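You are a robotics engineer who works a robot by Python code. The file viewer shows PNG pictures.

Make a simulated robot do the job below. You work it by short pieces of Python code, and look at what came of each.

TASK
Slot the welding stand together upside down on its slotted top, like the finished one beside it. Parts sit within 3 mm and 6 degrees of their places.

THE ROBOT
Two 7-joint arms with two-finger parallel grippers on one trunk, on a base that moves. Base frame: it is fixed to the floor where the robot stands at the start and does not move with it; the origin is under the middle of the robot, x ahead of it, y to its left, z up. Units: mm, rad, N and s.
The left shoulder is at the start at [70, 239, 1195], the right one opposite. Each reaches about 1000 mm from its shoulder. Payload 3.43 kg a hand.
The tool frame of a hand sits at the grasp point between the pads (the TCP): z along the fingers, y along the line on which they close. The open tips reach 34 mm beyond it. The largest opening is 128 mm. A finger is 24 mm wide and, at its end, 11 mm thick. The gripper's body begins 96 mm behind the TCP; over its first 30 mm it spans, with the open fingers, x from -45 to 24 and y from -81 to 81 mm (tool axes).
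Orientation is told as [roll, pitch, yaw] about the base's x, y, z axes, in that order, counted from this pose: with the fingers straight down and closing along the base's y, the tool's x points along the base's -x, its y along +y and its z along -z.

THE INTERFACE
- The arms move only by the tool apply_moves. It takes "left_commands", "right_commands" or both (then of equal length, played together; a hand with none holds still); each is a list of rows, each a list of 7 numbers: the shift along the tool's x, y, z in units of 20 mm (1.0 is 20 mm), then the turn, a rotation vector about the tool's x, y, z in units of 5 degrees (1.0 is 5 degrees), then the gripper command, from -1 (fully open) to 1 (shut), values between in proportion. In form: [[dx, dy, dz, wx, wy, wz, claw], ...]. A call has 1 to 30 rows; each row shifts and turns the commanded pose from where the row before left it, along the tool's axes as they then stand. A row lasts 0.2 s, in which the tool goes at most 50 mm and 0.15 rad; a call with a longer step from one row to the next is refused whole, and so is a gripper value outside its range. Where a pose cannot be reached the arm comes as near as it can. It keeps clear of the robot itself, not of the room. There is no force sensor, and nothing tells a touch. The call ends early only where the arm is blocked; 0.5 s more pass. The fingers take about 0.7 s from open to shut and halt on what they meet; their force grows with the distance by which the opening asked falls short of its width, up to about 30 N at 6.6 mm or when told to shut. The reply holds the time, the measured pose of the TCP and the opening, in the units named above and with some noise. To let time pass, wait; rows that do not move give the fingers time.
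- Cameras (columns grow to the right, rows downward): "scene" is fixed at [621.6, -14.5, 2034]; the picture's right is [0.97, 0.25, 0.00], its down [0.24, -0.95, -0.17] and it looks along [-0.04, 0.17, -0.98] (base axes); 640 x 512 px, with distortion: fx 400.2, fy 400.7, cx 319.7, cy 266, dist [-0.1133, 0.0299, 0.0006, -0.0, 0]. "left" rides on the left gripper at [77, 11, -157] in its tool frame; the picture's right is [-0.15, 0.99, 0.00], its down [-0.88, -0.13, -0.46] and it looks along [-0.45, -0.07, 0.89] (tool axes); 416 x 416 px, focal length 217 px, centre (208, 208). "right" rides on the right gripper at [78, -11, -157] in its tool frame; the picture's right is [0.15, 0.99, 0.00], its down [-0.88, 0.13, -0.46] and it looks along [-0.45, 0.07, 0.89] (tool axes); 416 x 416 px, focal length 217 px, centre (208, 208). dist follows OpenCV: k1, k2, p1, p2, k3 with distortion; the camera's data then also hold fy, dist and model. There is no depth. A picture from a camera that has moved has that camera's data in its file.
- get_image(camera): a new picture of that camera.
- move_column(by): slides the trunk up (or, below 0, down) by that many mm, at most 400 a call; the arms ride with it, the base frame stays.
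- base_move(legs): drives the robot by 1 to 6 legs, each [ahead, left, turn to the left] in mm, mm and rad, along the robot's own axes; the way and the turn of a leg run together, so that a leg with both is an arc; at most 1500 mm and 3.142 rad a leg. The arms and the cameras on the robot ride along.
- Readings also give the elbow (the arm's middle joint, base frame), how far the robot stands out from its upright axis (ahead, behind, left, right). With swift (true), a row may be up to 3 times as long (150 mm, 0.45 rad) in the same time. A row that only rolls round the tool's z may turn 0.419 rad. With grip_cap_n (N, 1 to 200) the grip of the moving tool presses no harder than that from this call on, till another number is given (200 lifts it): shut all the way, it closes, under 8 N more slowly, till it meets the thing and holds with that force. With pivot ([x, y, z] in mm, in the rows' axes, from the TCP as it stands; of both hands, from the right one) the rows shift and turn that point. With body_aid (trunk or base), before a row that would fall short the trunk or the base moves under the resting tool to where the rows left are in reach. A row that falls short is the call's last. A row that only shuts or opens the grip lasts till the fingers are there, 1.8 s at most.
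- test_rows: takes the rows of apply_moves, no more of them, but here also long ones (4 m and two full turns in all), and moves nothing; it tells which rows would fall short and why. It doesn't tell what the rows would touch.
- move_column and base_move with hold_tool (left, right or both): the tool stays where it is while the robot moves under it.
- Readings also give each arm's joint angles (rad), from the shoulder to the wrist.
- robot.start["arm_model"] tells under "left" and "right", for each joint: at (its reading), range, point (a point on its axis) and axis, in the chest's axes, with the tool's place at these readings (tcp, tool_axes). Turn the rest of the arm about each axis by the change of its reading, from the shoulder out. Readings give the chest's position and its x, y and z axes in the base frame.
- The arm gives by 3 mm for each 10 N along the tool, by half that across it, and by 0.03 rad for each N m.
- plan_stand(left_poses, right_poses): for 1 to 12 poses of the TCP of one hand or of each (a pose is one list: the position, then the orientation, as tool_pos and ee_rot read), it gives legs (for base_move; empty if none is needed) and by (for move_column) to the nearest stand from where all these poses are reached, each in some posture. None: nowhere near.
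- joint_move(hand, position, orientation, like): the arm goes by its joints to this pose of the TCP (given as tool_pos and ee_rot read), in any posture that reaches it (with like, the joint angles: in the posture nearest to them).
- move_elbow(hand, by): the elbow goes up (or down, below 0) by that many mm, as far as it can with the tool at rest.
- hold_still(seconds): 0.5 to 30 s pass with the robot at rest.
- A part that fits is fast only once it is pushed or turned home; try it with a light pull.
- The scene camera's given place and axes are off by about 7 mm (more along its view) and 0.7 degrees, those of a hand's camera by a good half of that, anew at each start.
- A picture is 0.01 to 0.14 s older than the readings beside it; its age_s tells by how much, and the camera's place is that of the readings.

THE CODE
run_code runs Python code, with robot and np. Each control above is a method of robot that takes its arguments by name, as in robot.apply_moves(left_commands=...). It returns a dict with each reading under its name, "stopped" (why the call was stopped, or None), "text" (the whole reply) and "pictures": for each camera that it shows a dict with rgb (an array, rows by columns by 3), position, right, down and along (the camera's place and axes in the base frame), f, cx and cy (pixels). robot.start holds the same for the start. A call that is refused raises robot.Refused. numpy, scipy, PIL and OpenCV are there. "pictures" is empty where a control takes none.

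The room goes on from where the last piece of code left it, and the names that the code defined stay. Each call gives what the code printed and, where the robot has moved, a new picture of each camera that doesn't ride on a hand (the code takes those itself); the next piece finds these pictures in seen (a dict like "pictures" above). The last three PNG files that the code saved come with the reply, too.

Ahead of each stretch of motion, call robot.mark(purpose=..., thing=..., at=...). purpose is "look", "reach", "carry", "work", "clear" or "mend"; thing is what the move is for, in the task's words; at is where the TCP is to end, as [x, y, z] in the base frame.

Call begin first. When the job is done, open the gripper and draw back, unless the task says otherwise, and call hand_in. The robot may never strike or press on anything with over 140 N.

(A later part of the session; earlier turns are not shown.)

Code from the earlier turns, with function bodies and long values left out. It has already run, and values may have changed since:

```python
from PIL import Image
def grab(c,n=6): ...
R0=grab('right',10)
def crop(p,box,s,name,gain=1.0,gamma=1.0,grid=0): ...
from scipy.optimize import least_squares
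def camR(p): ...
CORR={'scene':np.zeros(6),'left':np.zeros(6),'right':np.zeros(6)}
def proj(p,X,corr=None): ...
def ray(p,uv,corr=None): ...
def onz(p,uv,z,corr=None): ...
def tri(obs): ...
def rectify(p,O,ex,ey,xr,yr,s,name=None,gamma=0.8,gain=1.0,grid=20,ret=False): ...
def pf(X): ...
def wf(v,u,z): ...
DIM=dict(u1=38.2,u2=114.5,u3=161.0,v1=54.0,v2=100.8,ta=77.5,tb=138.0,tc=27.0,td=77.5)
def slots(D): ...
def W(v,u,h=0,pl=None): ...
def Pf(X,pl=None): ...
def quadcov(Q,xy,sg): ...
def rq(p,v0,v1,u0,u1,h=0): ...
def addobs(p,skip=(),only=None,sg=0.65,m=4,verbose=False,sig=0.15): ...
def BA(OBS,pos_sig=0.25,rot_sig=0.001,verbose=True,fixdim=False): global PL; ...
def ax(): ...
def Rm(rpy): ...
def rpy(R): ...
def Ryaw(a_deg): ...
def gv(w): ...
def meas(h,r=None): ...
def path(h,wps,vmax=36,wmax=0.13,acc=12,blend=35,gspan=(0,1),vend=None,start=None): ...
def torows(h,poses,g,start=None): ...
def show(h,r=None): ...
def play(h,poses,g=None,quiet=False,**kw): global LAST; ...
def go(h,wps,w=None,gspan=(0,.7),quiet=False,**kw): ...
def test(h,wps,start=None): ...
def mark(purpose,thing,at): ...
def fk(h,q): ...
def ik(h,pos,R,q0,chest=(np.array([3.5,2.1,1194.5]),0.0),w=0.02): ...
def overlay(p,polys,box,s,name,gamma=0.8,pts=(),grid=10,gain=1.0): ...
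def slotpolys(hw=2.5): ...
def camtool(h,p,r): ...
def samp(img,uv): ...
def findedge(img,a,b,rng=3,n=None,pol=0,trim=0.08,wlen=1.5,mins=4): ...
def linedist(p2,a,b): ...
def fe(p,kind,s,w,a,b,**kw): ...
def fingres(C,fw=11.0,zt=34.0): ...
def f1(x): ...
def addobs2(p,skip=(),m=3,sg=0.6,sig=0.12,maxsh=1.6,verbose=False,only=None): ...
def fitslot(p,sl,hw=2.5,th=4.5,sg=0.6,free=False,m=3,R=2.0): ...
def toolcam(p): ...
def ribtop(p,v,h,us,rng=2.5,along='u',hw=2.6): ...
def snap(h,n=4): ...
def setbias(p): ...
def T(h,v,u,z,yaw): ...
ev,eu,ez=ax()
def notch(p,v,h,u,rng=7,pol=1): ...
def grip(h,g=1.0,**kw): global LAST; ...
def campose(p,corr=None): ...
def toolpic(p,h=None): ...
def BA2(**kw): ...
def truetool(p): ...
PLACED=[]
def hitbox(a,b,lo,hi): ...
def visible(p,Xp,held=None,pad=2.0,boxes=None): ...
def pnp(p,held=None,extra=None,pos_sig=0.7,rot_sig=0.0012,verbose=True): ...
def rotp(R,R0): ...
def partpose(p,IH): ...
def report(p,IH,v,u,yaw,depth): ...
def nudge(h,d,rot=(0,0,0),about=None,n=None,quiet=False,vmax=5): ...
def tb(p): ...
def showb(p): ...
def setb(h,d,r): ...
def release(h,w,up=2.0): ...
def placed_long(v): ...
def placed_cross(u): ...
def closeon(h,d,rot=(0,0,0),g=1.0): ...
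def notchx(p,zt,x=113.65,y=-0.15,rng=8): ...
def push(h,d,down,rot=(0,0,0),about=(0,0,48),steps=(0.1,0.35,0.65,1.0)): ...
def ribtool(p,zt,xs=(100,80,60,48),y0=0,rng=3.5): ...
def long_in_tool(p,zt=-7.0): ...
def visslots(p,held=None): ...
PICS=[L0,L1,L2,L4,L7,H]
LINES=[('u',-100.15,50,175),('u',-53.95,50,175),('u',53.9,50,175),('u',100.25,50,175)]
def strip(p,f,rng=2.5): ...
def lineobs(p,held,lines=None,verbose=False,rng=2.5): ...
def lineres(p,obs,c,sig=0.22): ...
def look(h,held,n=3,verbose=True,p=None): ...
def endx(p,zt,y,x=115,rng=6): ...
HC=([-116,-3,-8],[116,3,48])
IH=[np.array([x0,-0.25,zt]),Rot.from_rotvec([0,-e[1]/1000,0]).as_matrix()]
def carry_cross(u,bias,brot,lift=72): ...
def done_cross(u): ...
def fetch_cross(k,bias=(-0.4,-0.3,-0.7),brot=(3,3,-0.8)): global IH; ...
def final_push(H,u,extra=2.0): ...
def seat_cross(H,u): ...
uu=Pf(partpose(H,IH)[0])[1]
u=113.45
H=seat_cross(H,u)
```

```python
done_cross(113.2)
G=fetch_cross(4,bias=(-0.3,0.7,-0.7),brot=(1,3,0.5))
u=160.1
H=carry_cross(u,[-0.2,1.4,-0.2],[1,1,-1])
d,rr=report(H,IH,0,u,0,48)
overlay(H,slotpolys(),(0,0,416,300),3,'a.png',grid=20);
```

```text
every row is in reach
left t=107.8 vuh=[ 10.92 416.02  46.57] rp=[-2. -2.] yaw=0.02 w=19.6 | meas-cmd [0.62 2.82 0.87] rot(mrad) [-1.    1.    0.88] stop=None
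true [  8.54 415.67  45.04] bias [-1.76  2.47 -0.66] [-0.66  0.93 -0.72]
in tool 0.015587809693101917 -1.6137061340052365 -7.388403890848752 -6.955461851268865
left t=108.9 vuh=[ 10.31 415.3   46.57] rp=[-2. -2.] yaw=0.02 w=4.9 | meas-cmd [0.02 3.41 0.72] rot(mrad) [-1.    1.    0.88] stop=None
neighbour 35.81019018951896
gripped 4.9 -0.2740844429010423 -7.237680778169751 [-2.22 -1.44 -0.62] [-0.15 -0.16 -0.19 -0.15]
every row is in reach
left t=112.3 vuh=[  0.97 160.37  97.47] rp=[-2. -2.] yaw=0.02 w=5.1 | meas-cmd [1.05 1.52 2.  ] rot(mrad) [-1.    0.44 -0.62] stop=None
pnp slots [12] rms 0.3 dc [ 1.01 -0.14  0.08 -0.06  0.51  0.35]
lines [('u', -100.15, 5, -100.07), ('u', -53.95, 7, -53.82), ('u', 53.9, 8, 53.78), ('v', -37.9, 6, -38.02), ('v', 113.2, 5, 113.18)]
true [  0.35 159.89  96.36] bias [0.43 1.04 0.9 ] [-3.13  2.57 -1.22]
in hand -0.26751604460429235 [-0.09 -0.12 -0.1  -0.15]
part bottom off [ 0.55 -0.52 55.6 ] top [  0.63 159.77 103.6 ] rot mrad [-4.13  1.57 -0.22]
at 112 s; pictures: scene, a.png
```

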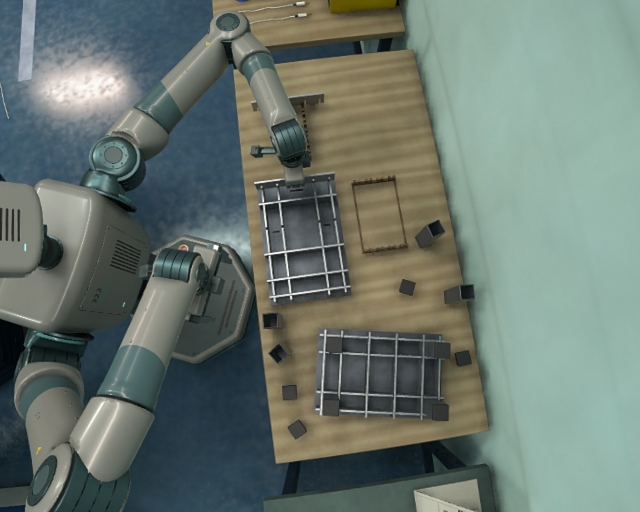

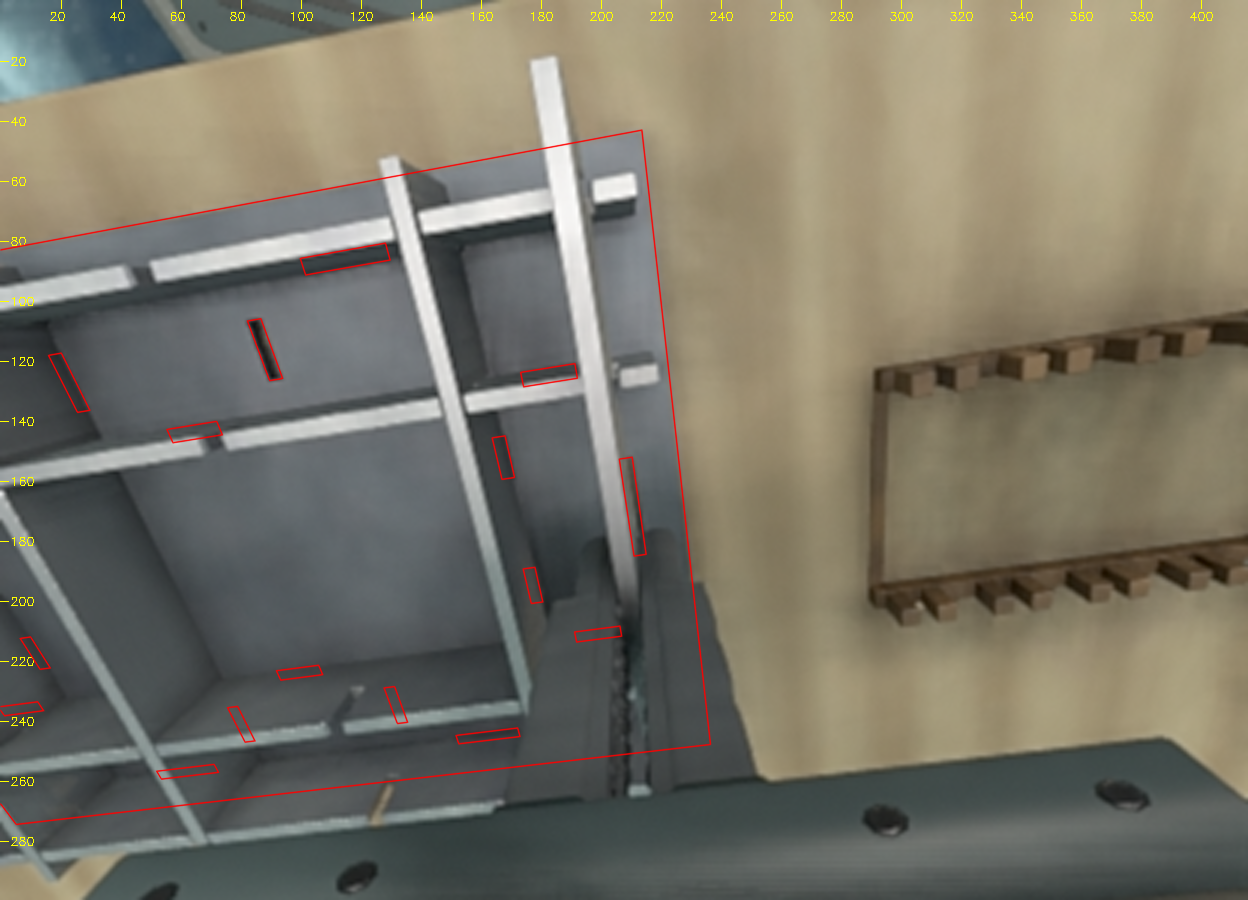

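```python
H=seat_cross(H,u)
crop(H,(60,0,380,260),4,'a.png',grid=20);
```

```text
part bottom off [ 0.55 -0.52 55.6 ] top [  0.63 159.77 103.6 ] rot mrad [-4.13  1.57 -0.22]
left t=114.4 vuh=[  1.18 161.69  50.27] rp=[-2. -1.] yaw=0.02 w=5.1 | meas-cmd [1.73 2.6  0.41] rot(mrad) [-4.72  2.85 -0.82] stop=None
pnp slots [12] rms 0.19 dc [-1.12  0.29 -0.04 -0.49 -0.34  0.07]
lines [('u', -100.15, 4, -100.1), ('u', -53.95, 4, -53.85), ('v', 113.2, 6, 113.27)]
true [  0.17 160.03  49.12] bias [ 0.72  0.94 -0.74] [-5.77  4.51 -1.22]
in hand -0.24633250721703348
part bottom off [ 0.33 -0.37  0.36] top [  0.45 159.9   56.36] rot mrad [-3.06  2.1  -0.02]
part bottom off [ 0.33 -0.37  0.36] top [  0.45 159.9   56.36] rot mrad [-3.06  2.1  -0.02]
left t=115.3 vuh=[  0.68 161.78  45.07] rp=[-2. -2.] yaw=0.02 w=5.1 | meas-cmd [1.46 2.44 3.36] rot(mrad) [-4.72  1.85 -0.82] stop=None
pnp slots [12] rms 0.11 dc [ 0.85  0.46  0.3  -0.09  0.15  0.11]
lines [('u', -100.15, 3, -100.16), ('u', -53.95, 4, -54.0), ('v', 113.2, 5, 113.14)]
true [ -0.01 160.21  43.35] bias [0.77 0.86 1.65] [-4.4   2.33 -1.35]
in hand -0.25202528463877627
part bottom off [ 0.26 -0.12 -5.41] top [  0.26 160.07  50.59] rot mrad [-1.69 -0.09 -0.16]
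at 115 s; pictures: scene, a.png
```

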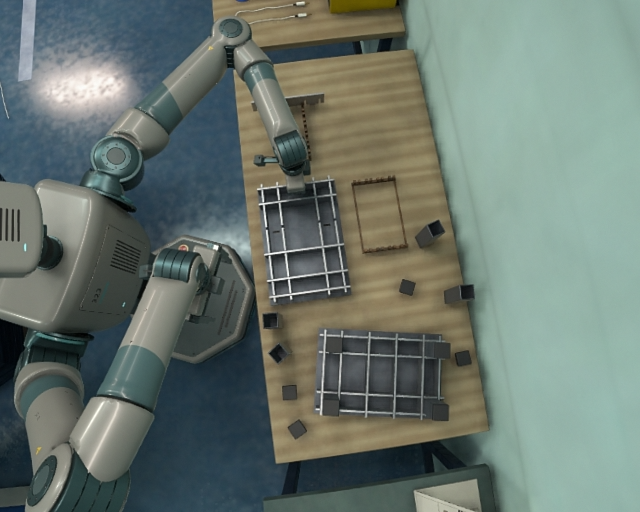

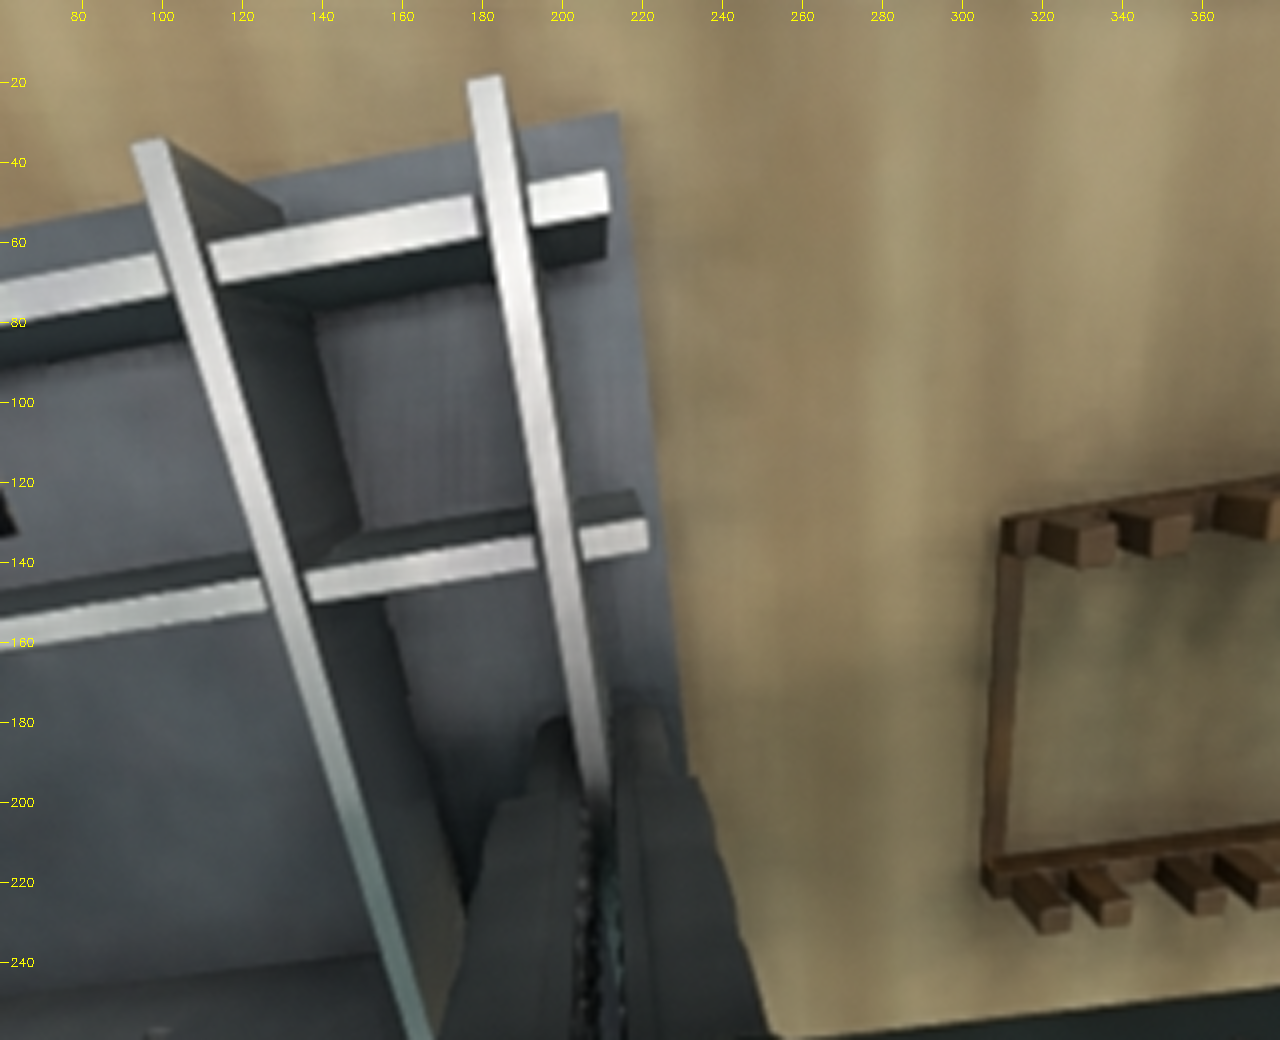

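```python
done_cross(160.05)
G=fetch_cross(5,bias=(-0.3,1.5,-0.7),brot=(0,2,0))
u=DIM['u1']
H=carry_cross(u,[0,0.9,0.2],[-2,1.5,-1.5])
d,rr=report(H,IH,0,u,0,48)
overlay(H,slotpolys(),(0,0,416,300),3,'a.png',grid=20);
```

```text
every row is in reach
left t=119.6 vuh=[ 10.97 450.52  46.67] rp=[ 2. -1.] yaw=0.02 w=19.8 | meas-cmd [0.67 2.12 0.97] rot(mrad) [2.   1.   0.38] stop=None
true [  9.79 448.81  44.55] bias [-0.51  0.41 -1.15] [ 3.45  0.49 -1.46]
in tool 0.4175172158463454 0.3579936288230303 -7.453916068177477 -7.453916068177477
left t=120.5 vuh=[ 10.31 451.54  45.27] rp=[ 2. -1.] yaw=0.19 w=4.8 | meas-cmd [ 0.26  2.69 -0.64] rot(mrad) [2.   1.   3.38] stop=None
gripped 4.8 0.047024126478518724 -7.250783213635495 [ 2.98 -1.6  -0.88] [-0.18 -0.18 -0.2  -0.19]
every row is in reach
left t=124.7 vuh=[ 0.92 39.24 95.97] rp=[ 2. -1.] yaw=0.19 w=4.9 | meas-cmd [0.88 2.09 0.92] rot(mrad) [-0.    2.1   1.88] stop=None
pnp slots [] rms 0.45 dc [-0.23 -0.22  0.94 -0.8  -1.4   1.11]
lines [('u', -100.15, 10, -100.04), ('u', -53.95, 11, -53.86), ('u', 53.9, 6, 53.68), ('v', -113.6, 9, -113.76), ('v', -37.9, 8, -37.65), ('v', -160.04, 6, -160.17), ('v', 113.2, 9, 113.33), ('v', 160.05, 8, 160.0)]
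true [ 0.43 38.22 95.58] bias [0.38 1.07 0.53] [-0.06  2.22 -2.76]
in hand 0.03271310177761677 [-0.14 -0.14 -0.1  -0.14]
part bottom off [ 0.34  0.25 54.83] top [  0.37  38.06 102.83] rot mrad [ 1.94  0.71 -1.27]
at 125 s; pictures: scene, a.png
```

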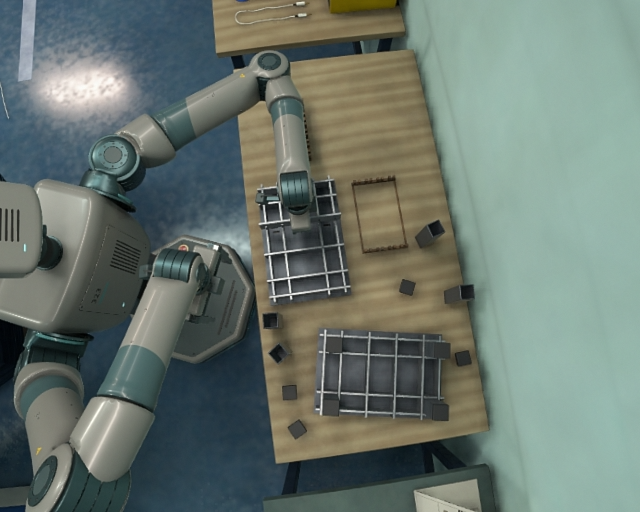

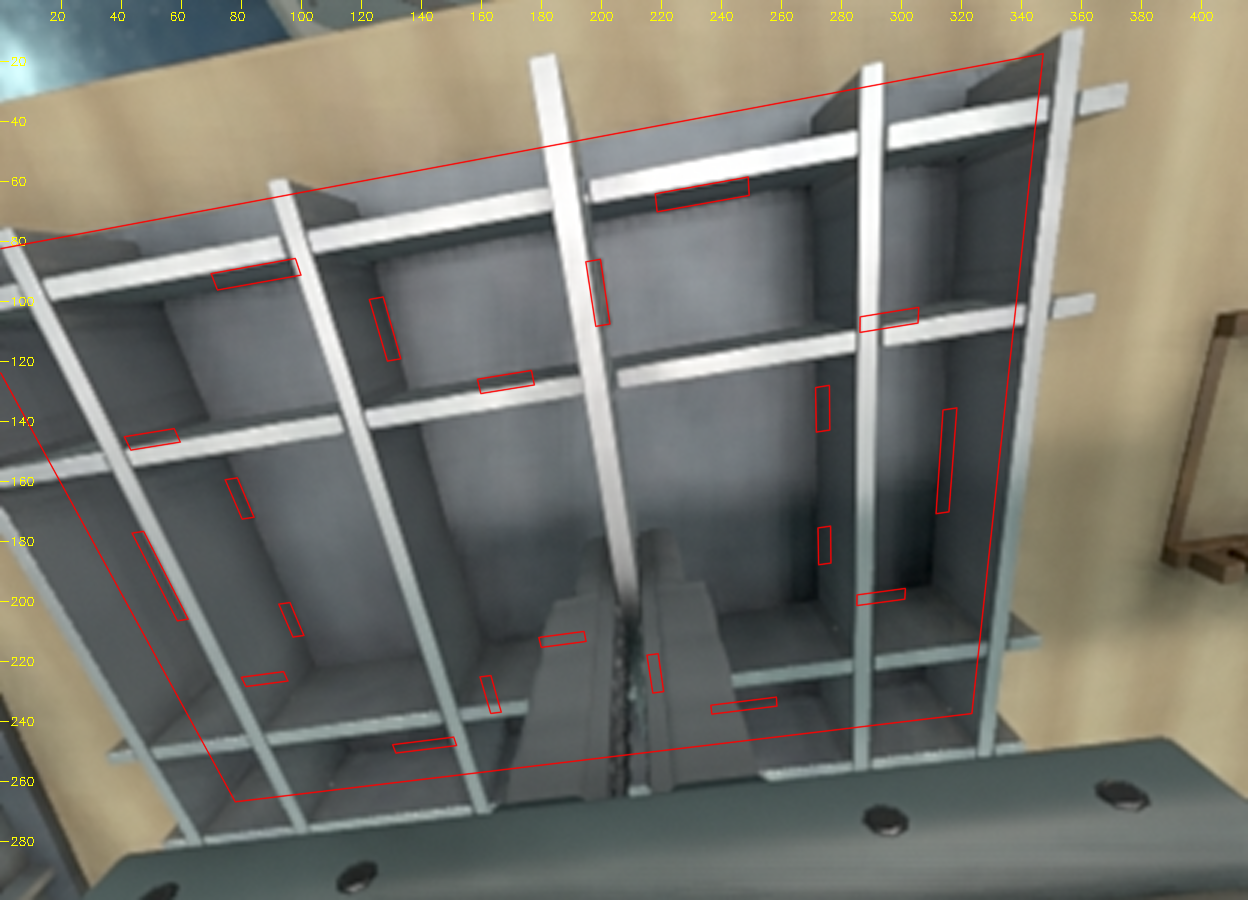

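```python
Hh=H
H=seat_cross(H,u)
crop(H,(0,0,416,290),3,'a.png',grid=20);
R6=snap('right',6); crop(R6,(90,130,400,280),4,'b.png',grid=20);
```

```text
part bottom off [ 0.34  0.25 54.83] top [  0.37  38.06 102.83] rot mrad [ 1.94  0.71 -1.27]
left t=126.7 vuh=[ 1.18 38.28 52.17] rp=[ 2. -1.] yaw=0.19 w=4.9 | meas-cmd [1.41 1.24 1.94] rot(mrad) [1.74 2.74 0.74] stop=None
pnp slots [] rms 0.22 dc [ 0.09  0.63  0.47  0.45  0.09 -0.11]
lines [('u', -100.15, 8, -100.17), ('u', -53.95, 10, -53.97), ('v', -113.6, 4, -113.65), ('v', -37.9, 7, -37.84), ('v', 113.2, 7, 113.19), ('v', 160.05, 7, 160.05)]
true [-0.22 37.41 50.46] bias [0.01 0.38 0.24] [ 4.04  2.88 -3.46]
in hand 0.04912337275906964
part bottom off [-0.32 -0.43  1.71] top [-0.27 37.23 57.71] rot mrad [ 4.29  0.74 -0.83]
part bottom off [-0.32 -0.43  1.71] top [-0.27 37.23 57.71] rot mrad [ 4.29  0.74 -0.83]
left t=127.8 vuh=[ 1.35 38.96 44.07] rp=[ 2. -1.] yaw=0.19 w=4.9 | meas-cmd [1.36 1.63 3.36] rot(mrad) [1.74 2.74 0.74] stop=None
pnp slots [] rms 0.2 dc [-0.08 -0.1   0.64  0.19  0.36  0.25]
lines [('u', -100.15, 7, -100.16), ('u', -53.95, 9, -53.95), ('v', -113.6, 3, -113.68), ('v', -37.9, 7, -37.8), ('v', 113.2, 7, 113.21), ('v', 160.05, 5, 160.03)]
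true [ 0.29 37.99 42.49] bias [0.31 0.66 1.78] [ 3.18  2.78 -4.23]
in hand 0.053421715293254124
part bottom off [ 0.2   0.11 -6.26] top [ 0.24 37.81 49.74] rot mrad [ 3.43  0.64 -1.6 ]
at 128 s; pictures: scene, a.png, b.png
```

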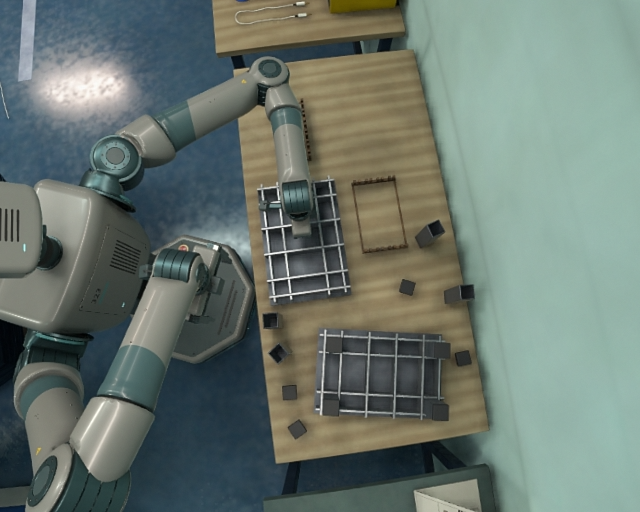

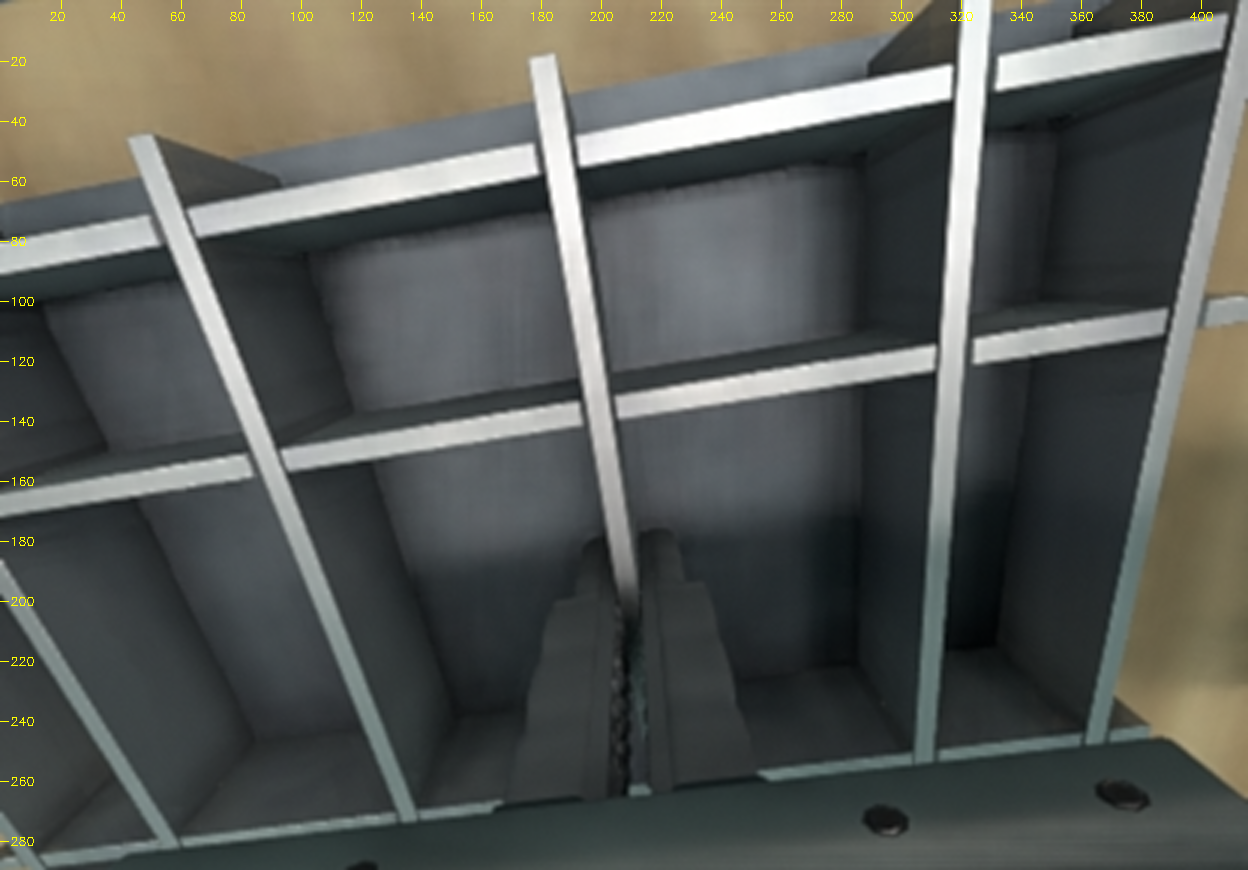

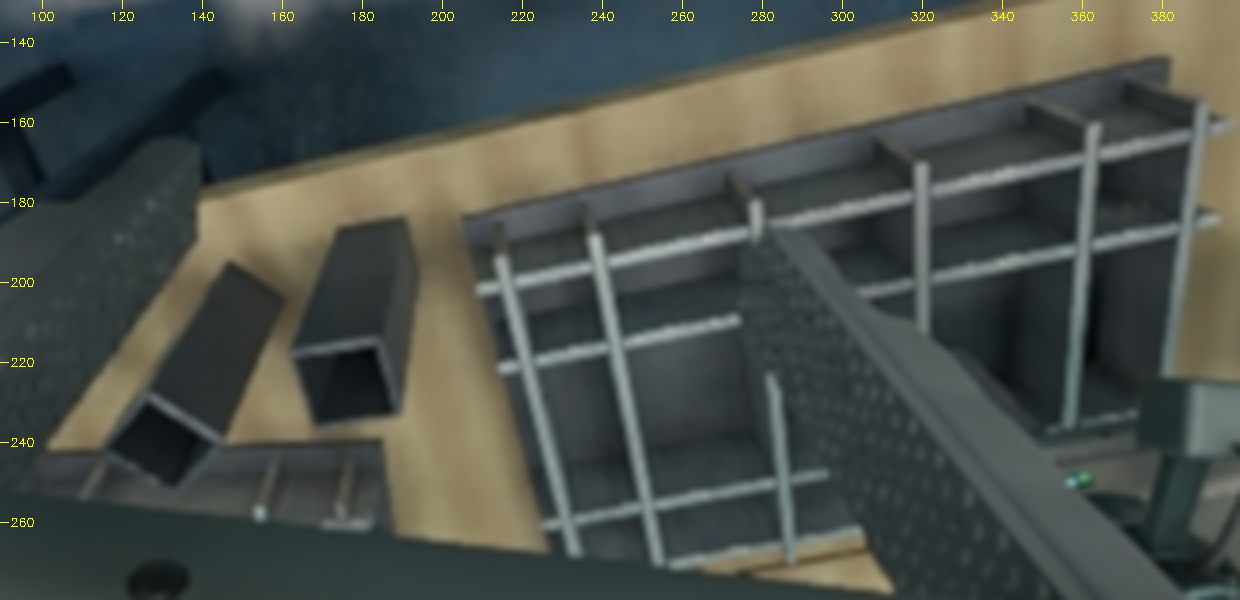

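```python
S2=grab('scene',16)
ims=[rectify(S2,W(0,0,h),ev,eu,b[0],b[1],4,gamma=.7) for h,b in ((128,((-150,-50),(-370,-190))),(20,((-150,-50),(-590,-410))),(128,((330,450),(-150,30))),(128,((370,470),(-330,-150))))]
Image.fromarray(np.hstack(ims)).save('a.png')
ims=[rectify(S2,W(0,0,h),ev,eu,b[0],b[1],4,gamma=.7) for h,b in ((20,((240,340),(-240,-130))),(20,((360,460),(-470,-360))))]
Image.fromarray(np.hstack(ims)).save('b.png')
rectify(S2,W(0,0,134),ev,eu,(-50,400),(-600,-260),3,'c.png',gamma=.7);
for i,p in enumerate(PICS): print(i,Pf(truetool(p)[0]))
```

```text
0 [ 55.34 270.49 246.24]
1 [148.82 104.46 207.71]
2 [185.38  49.31  44.51]
3 [55.34  0.03 60.03]
4 [54.12 -0.19 42.46]
5 [-100.48    0.49   43.12]
6 [-22.22 184.84 122.76]
7 [  9.11 269.68  45.37]
8 [  -0.05 -113.42   96.21]
9 [ 11.31 306.08  45.13]
10 [  0.1  -37.6   94.43]
11 [  0.11 -37.47  42.26]
12 [  8.35 342.38  44.03]
13 [   0.77 -159.5    94.66]
14 [  -0.37 -159.3    41.69]
15 [  9.27 379.04  44.81]
16 [  0.97 115.67  96.68]
17 [  0.48 113.32  42.81]
18 [  8.54 415.67  45.04]
19 [  0.35 159.89  96.36]
20 [ -0.01 160.21  43.35]
21 [  9.79 448.81  44.55]
22 [ 0.43 38.22 95.58]
23 [ 0.29 37.99 42.49]
at 128 s; pictures: a.png, b.png, c.png
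```

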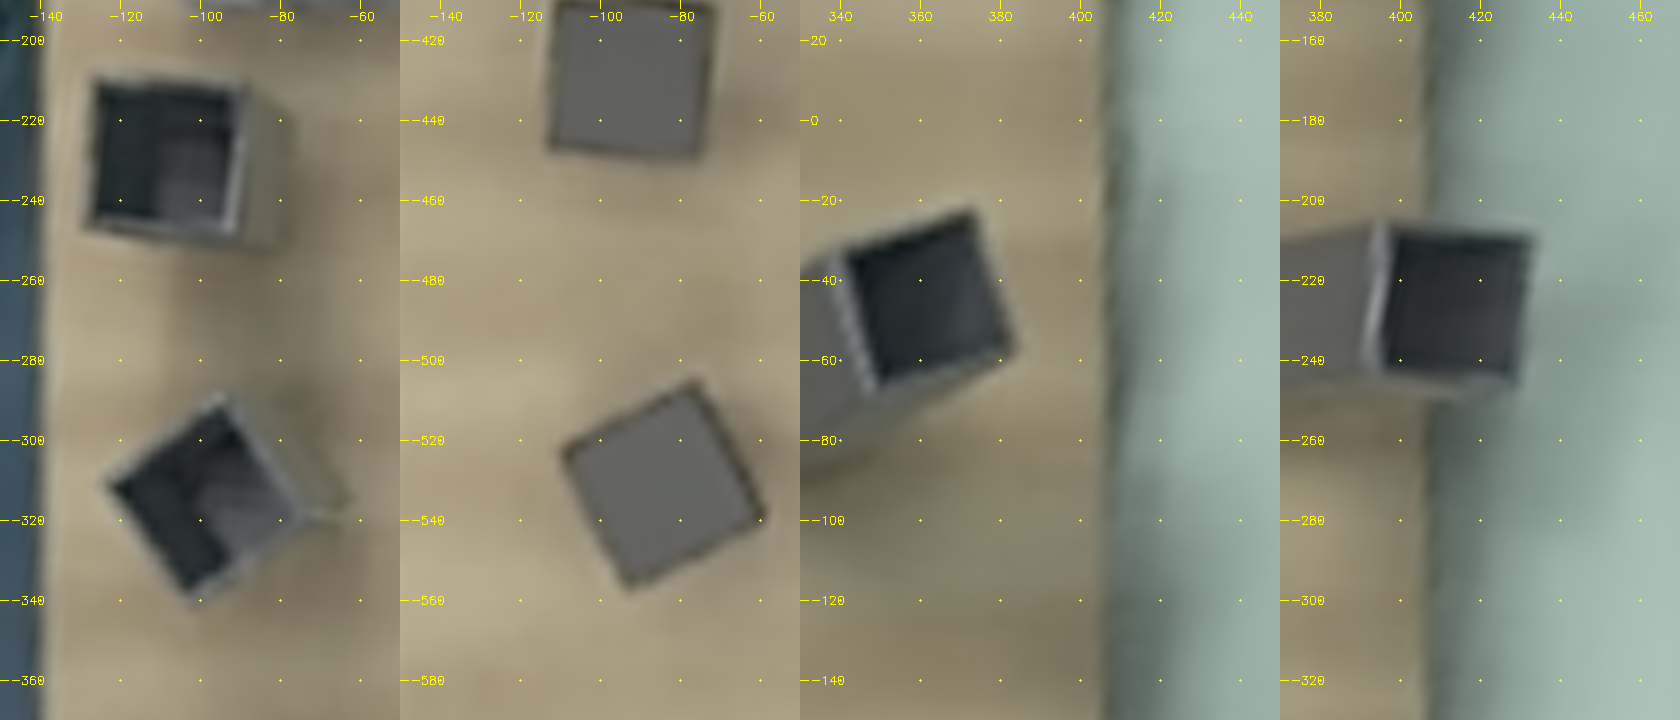

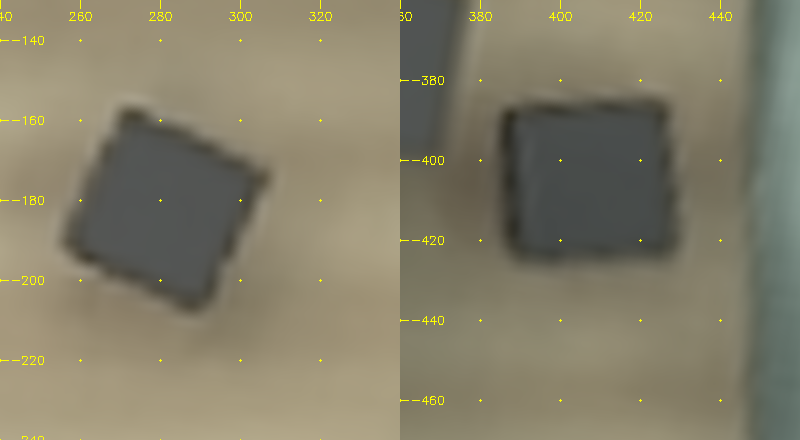

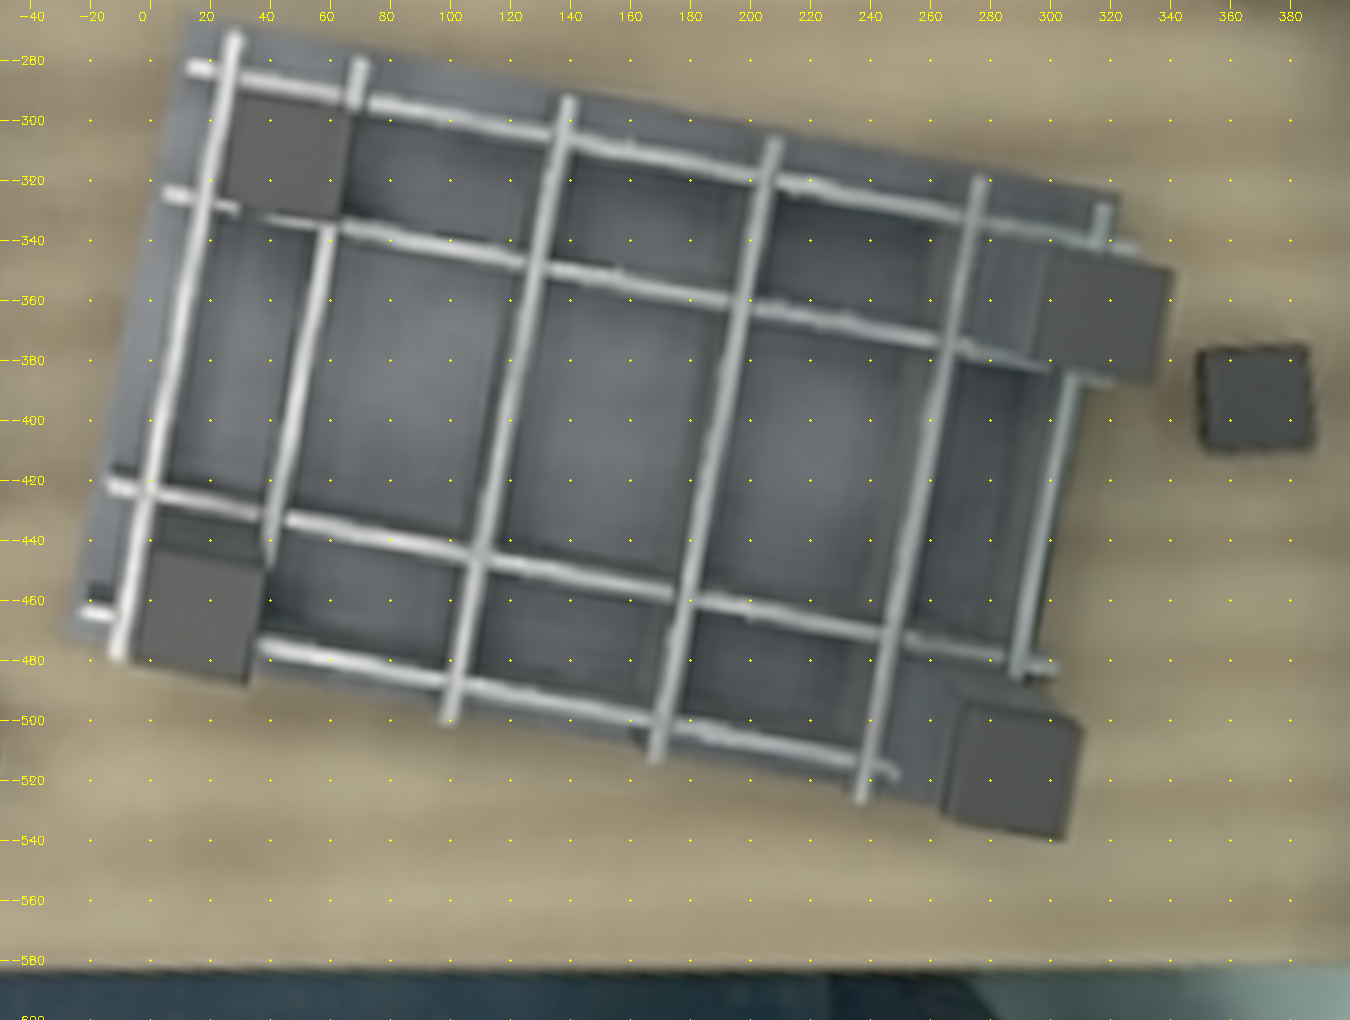

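```python
def boxpts(v,u,yaw,s,h0,h1):
    c,n=np.cos(np.radians(yaw)),np.sin(np.radians(yaw)); q=np.array([[-1,-1],[1,-1],[1,1],[-1,1]])*s/2
    vv=v+c*q[:,0]-n*q[:,1]; uu=u+n*q[:,0]+c*q[:,1]
    return W(vv,uu,h0),W(vv,uu,h1)
def boxpolys(*a):
    b,t=boxpts(*a); return [b,t]+[np.array([b[i],t[i]]) for i in range(4)]
legA=[-108.5,-230.5,-4,40,-6,128]; legB=[-99.5,-315.5,35,40,-6,128]
P13=PICS[13]
a=overlay(P13,boxpolys(*legA)+boxpolys(*legB),(0,0,170,150),6,None,gamma=.7)
b=overlay(R6,boxpolys(*legA)+boxpolys(*legB),(105,170,205,260),10,None,gamma=.7)
Image.fromarray(np.hstack([a,b])).save('a.png')
polys=[np.array([[11.5,s*64.15,34],[-11.5,s*64.15,34],[-11.5,s*64.15,-40],[11.5,s*64.15,-40]]) for s in(-1,1)]
a=overlay(toolpic(R0),polys,(50,150,380,290),4,None,gamma=.7); b=overlay(toolpic(R6),polys,(50,150,380,290),4,None,gamma=.7)
Image.fromarray(np.vstack([a,b])).save('b.png')
```

```text
at 128 s; pictures: b.png
```

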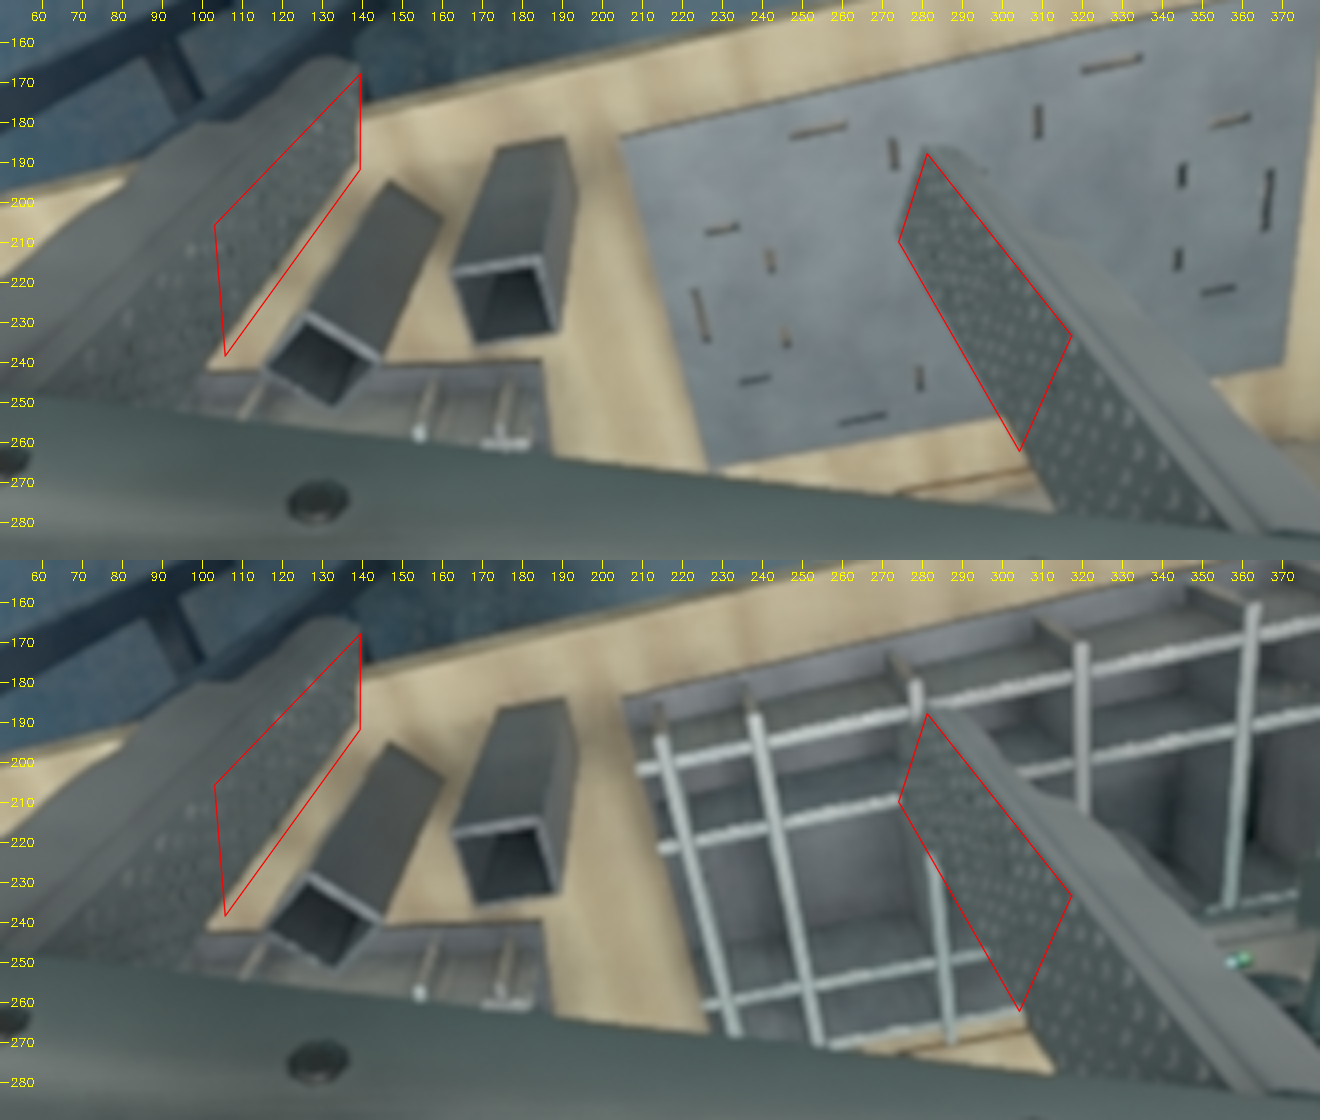

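```python
fe(R0,'tip',-1,128.3,(138.6,180),(138.6,188),rng=2,n=5)
fe(R0,'far',-1,128.3,(136.5,192.5),(104,237),rng=2)
fe(R0,'tip',1,128.3,(279.3,189),(274,205),rng=2,n=6)
fe(R0,'far',1,128.3,(275.3,211),(297,250),rng=2)
BA2(pos_sig=0.7,rot_sig=0.0015,fixdim=True)
print(fingres(CORR,11.5,34).round(1))
look('left',HC,p=P13,verbose=False); look('left',HC,p=PICS[14],verbose=False); look('left',HC,p=PICS[8],verbose=False)
look('right',None,p=R6)
a=overlay(P13,boxpolys(*legA)+boxpolys(*legB),(0,0,160,150),6,None,gamma=.7)
b=overlay(R6,boxpolys(*legA)+boxpolys(*legB),(105,170,205,260),10,None,gamma=.7)
Image.fromarray(np.hstack([a,b])).save('a.png')
```

```text
tip -1 5 0.03
far -1 13 0.08
tip 1 6 0.07
far 1 11 0.08
PL [497.53 244.35 853.99] 22.037 sd [0.31 0.29 0.42] 0.059
{'u1': np.float64(37.9), 'u2': np.float64(113.6), 'u3': np.float64(160.0), 'v1': np.float64(53.62), 'v2': np.float64(100.0), 'ta': np.float64(75.97), 'tb': np.float64(136.85), 'tc': np.float64(26.96), 'td': np.float64(76.92)}
scene [-1.51 -1.79 14.75] [-5.32 -3.5  -0.91] sd [3.34 3.28 1.35] [2.75 2.81 1.38]
left [-1.56  0.71  2.2 ] [ 6.54 -5.47  1.57] sd [0.21 0.24 0.3 ] [0.84 0.97 0.75]
right [-1.09  1.41  5.56] [ 1.7  -3.93 -1.02] sd [0.41 0.42 0.3 ] [2.16 1.94 1.4 ]
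scene 20 rms 0.1 max 0.24 9
left 16 rms 0.08 max 0.29 0
right 16 rms 0.11 max 0.24 3
left 14 rms 0.1 max 0.27 0
left 8 rms 0.09 max 0.24 18
left 11 rms 0.1 max 0.21 12
left 8 rms 0.1 max 0.25 9
left 3 rms 0.03 max 0.06 11
left 6 rms 0.12 max 0.2 0
pose noise [[ 0.03  0.66 -0.03 -0.19 -0.42  0.61]
 [-0.46 -0.74  0.54  1.09 -1.32 -0.81]
 [-0.03  0.09 -1.08  0.74 -0.65 -1.09]
 [ 0.13 -0.57 -0.48 -0.09 -0.78  1.58]
 [-0.67 -0.22 -0.1  -0.45 -0.32  0.39]
 [ 0.87  0.3   0.19  0.68  1.59  0.31]
 [-0.26 -0.18  0.72 -0.32 -1.06  0.27]
 [-0.3   0.2  -0.15  0.39  0.54 -1.95]]
[ 0.4  0.5  0.3  0.2  0.4  0.6 -0.1 -0.2 -0.1  0.1 -0.1 -0.1 -0.   0.  -0.2  0.1 -0.1 -0.1 -0.1 -0.1 -0.2 -0.1  0.1  0.1  0.1 -0.1 -0.1 -0.1 -0.2 -0.2 -0.2
 -0.2 -0.2 -0.2 -0.1 -0.1 -0.2 -0.2 -0.2 -0.1 -0.  -0.  -0.   0.   0.  -0.   0.  -0.  -0.   0.  -0.   0.   0.   0.   0.  -0.   0.   0.   0.   0.  -0.   0.
 -0.   0.  -0.   0.  -0.  -0.   0.  -0.   0.  -0.  -0.   0.  -0.   0.  -0.   0.  -0.1  0.1  0.1  0.  -0.   0.4  0.3  0.1  0.2  0.3 -0.  -0.  -0.3 -0.1 -0.1
 -0.2 -0.4 -0.2  0.5  0.2  0.1  0.1  0.1  0.4 -0.1 -0.1  0.1  0.2 -0.3 -0.2 -0.1 -0.1 -0.2 -0.1 -0.2 -0.1  0.  -0.1 -0.3  0.  -0.4 -0.1 -0.  -0.   0.1 -0.4
  0.1  0.  -0.1  0.1 -0.2  0.  -0.1  0.4  0.   0.3  0.  -0.5  0.2 -0.1  0.3 -0.2 -0.1  0.2 -0.1  0.4 -0.1  0.1]
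pnp slots [] rms 0.74 dc [-0.37 -1.2   1.14  1.15 -0.95  0.66]
lines [('u', -100.15, 3, -100.08), ('u', 100.25, 1, 100.21), ('v', -113.6, 2, -113.71), ('v', -37.9, 1, -37.58), ('v', -160.04, 2, -160.24), ('v', 113.2, 4, 113.34), ('v', 160.05, 6, 159.95)]
at 128 s; pictures: a.png
```

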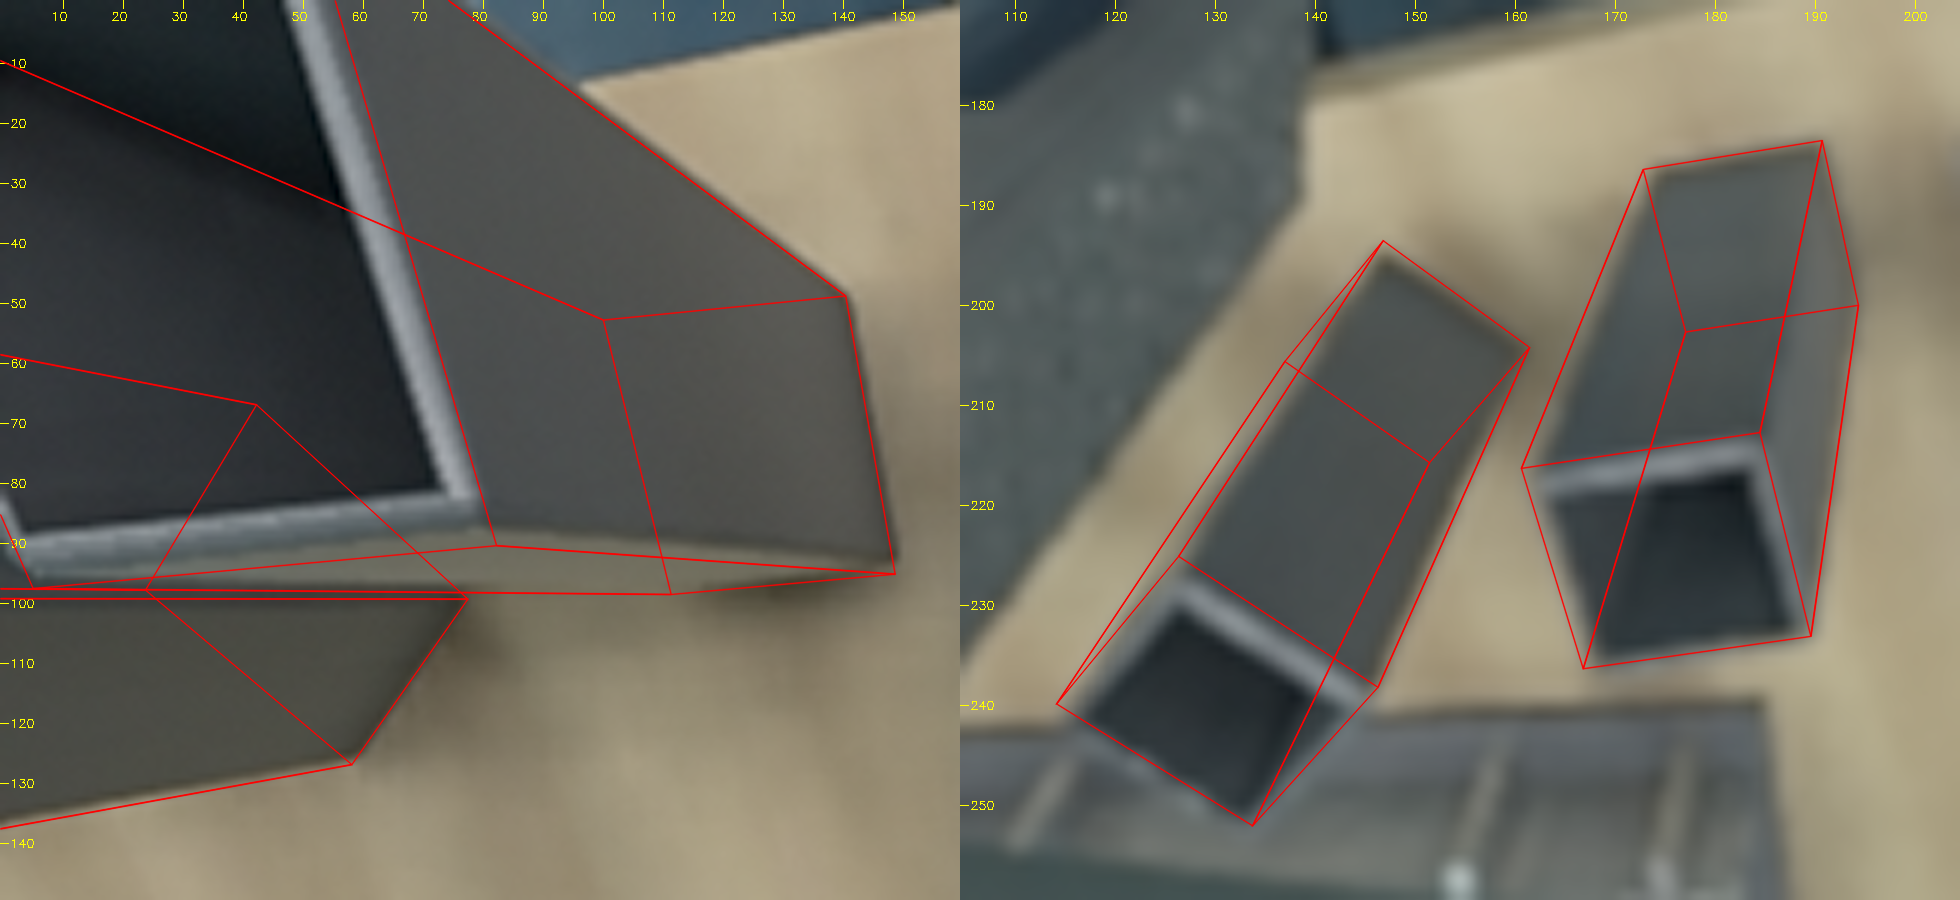

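```python
def boxedges(b,t,cam):
    """visible edges of a prism with bottom quad b and top quad t (ccw from above). returns (A,B,kind)"""
    c=(b.mean(0)+t.mean(0))/2; fr=[]
    for i in range(4):
        j=(i+1)%4; m=(b[i]+b[j]+t[i]+t[j])/4; n=m-c; fr.append(n@(cam-m)/np.linalg.norm(n)/np.linalg.norm(cam-m))
    E=[]
    for i in range(4):
        j=(i+1)%4
        E.append((t[i],t[j],'top',i,fr[i]))
        if fr[i]>0.03: E.append((b[i],b[j],'bot',i,fr[i]))
        f0,f1=fr[i-1],fr[i]
        if max(f0,f1)>0 and min(abs(f0),abs(f1))>0.02: E.append((b[i],t[i],'sil' if min(f0,f1)<0 else 'crease',i,0))
    return E
def edgeobs(p,A,B,rng,vis=None,n=None,mins=5,trim=0.15):
    L=np.linalg.norm(proj(p,A)-proj(p,B)); n=n or int(np.clip(L/5,2,10)); out=[]
    for s in np.linspace(trim,1-trim,n):
        X=A+(B-A)*s; X2=A+(B-A)*(s+0.01); c=proj(p,X); e=proj(p,X2)-c; e/=np.linalg.norm(e)
        if c.min()<4 or c[0]>p['rgb'].shape[1]-5 or c[1]>p['rgb'].shape[0]-5: continue
        if vis is not None and not vis(X): continue
        q=findedge(p['rgb'],c-e,c+e,rng=rng,n=1,trim=0.5,mins=mins)
        if len(q): out.append((s,q[0]))
    return out
def fitbox(pics,x0,free,kinds=('top','bot','sil','crease'),rngs=(4,2.5,1.5),sig=None,boxes=None,verbose=True,skip=None):
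    x=np.array(x0,float); sig=np.array(sig if sig is not None else [5,5,5,3,3,8],float); free=list(free)
    for rng in rngs:
        O_=[]
        for p in pics:
            cam=campose(p)[0]; b,t=boxpts(*x); rr_=rng if p['cam']!='scene' else min(rng,1.2)
            vis=(lambda X:True) if p['cam']=='scene' else (lambda X,p=p:visible(p,Pf(X),p.get('held'),pad=1.5,boxes=boxes)[0])
            for A,B,kind,i,f in boxedges(b,t,cam):
                if kind not in kinds or (skip and skip(p,kind,i,f)): continue
                for s,q in edgeobs(p,A,B,rr_,vis): O_.append((p,kind,i,s,q))
        def res(z):
            y=x.copy(); y[free]=z; b,t=boxpts(*y); r=[]
            for p,kind,i,s,q in O_:
                A,B=(t[i],t[(i+1)%4]) if kind=='top' else (b[i],b[(i+1)%4]) if kind=='bot' else (b[i],t[i])
                a,c=proj(p,np.array([A+(B-A)*(s-.05),A+(B-A)*(s+.05)])); r.append(linedist(q,a,c)/0.3)
            r=np.array(r); res.r=r*.3; r=np.sign(r)*np.sqrt(2*np.log1p(r*r/2))
            return np.r_[r,(z-np.array(x0)[free])/sig[free]]
        r=least_squares(res,x[free]); x[free]=r.x; res(r.x)
    if verbose:
        print('box',x,'n',len(O_),'med',np.median(np.abs(res.r)).round(2))
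        if verbose>1:
            for k in sorted({(id(o[0]),o[0]['cam'],o[1],o[2]) for o in O_}): print(k[1:],np.array([e for o,e in zip(O_,res.r) if (id(o[0]),o[0]['cam'],o[1],o[2])==k]).round(1))
    return x
legA=fitbox([P13,PICS[14],PICS[8],R6],[-108.8,-230.5,-4,38.8,-6,129],range(6),skip=lambda p,k,i,f:k=='top' and f<0 and p['cam']=='right',verbose=2)
legB=fitbox([P13,PICS[14],R6],[-99,-315,35,legA[3],legA[4],legA[5]],range(3),boxes=PLACED+[([-130,-251,-6],[-87,-209,129])],skip=lambda p,k,i,f:k=='top' and f<0)
a=overlay(P13,boxpolys(*legA)+boxpolys(*legB),(0,0,160,150),6,None,gamma=.7)
b=overlay(R6,boxpolys(*legA)+boxpolys(*legB),(105,170,205,260),10,None,gamma=.7)
Image.fromarray(np.hstack([a,b])).save('a.png')
```

```text
box [-108.88 -228.51   -3.44   38.83   -6.57  136.68] n 144 med 0.28
('right', 'bot', 2) [ 0.   0.  -0.3]
('right', 'bot', 3) [0.1 0.1 0. ]
('right', 'crease', 3) [-1.3 -0.3 -0.4  0. ]
('right', 'sil', 0) [-0.1  0.   0.  -0.  -0.1 -0.2 -0.4]
('right', 'sil', 2) [0.2 0.5 0.3 0.4 0.3 0.4 0.3]
('right', 'top', 2) [ 1.1 -1.2 -1.4]
('right', 'top', 3) [-0.7 -0.7 -0.7 -0.6]
('left', 'bot', 1) [-0.5 -0.4 -0.2 -0.3 -0.3 -0.3 -0.4 -0.3]
('left', 'bot', 2) [0.7 0.7 0.7 0.7 0.6 0.6 0.6 0.5 0.7 0.6]
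('left', 'crease', 2) [-1.2  0.5  0.3  0.2  0.2  0.1 -0.1 -0.1 -0.3]
('left', 'sil', 1) [ 0.2  0.1 -0. ]
('left', 'sil', 3) [0.5 0.6 0.6 0.6]
('left', 'bot', 1) [-0.2 -0.  -0.1 -0.1 -0.1 -0.1 -0.6]
('left', 'bot', 2) [-0.2 -0.3 -0.2 -0.3 -0.3 -0.3 -0.3 -0.3 -0.5]
('left', 'crease', 2) [-0.3  0.2  0.1 -0.1 -0.1 -0.1 -0.2 -0.3 -0.5 -0.8]
('left', 'sil', 1) [ 0.1 -0.3 -0.4 -0.6 -0.6 -0.3]
('left', 'sil', 3) [-0.3 -0.3 -0.3 -0.3 -0.4 -0.3 -0.4 -1.2]
('left', 'top', 1) [-1.  -0.9 -1.2]
('left', 'top', 2) [ 0.3  0.3  0.2  0.1  0.  -0.1 -0.2 -0.1]
('left', 'bot', 2) [-0.  -0.  -0.1 -0.  -0.  -0.1 -0.  -0.1 -0.1]
('left', 'crease', 2) [ 0.2  0.  -0.  -0.1 -0.2 -0.3 -0.3]
('left', 'sil', 1) [-0.4 -0.5 -0.3 -0.5]
('left', 'sil', 3) [0.  0.1 0.1 0.1 0.2 0.2 0.2 0.2]
box [ -99.29 -314.7    36.87   38.83   -6.57  136.68] n 49 med 0.27
at 128 s; pictures: a.png
```

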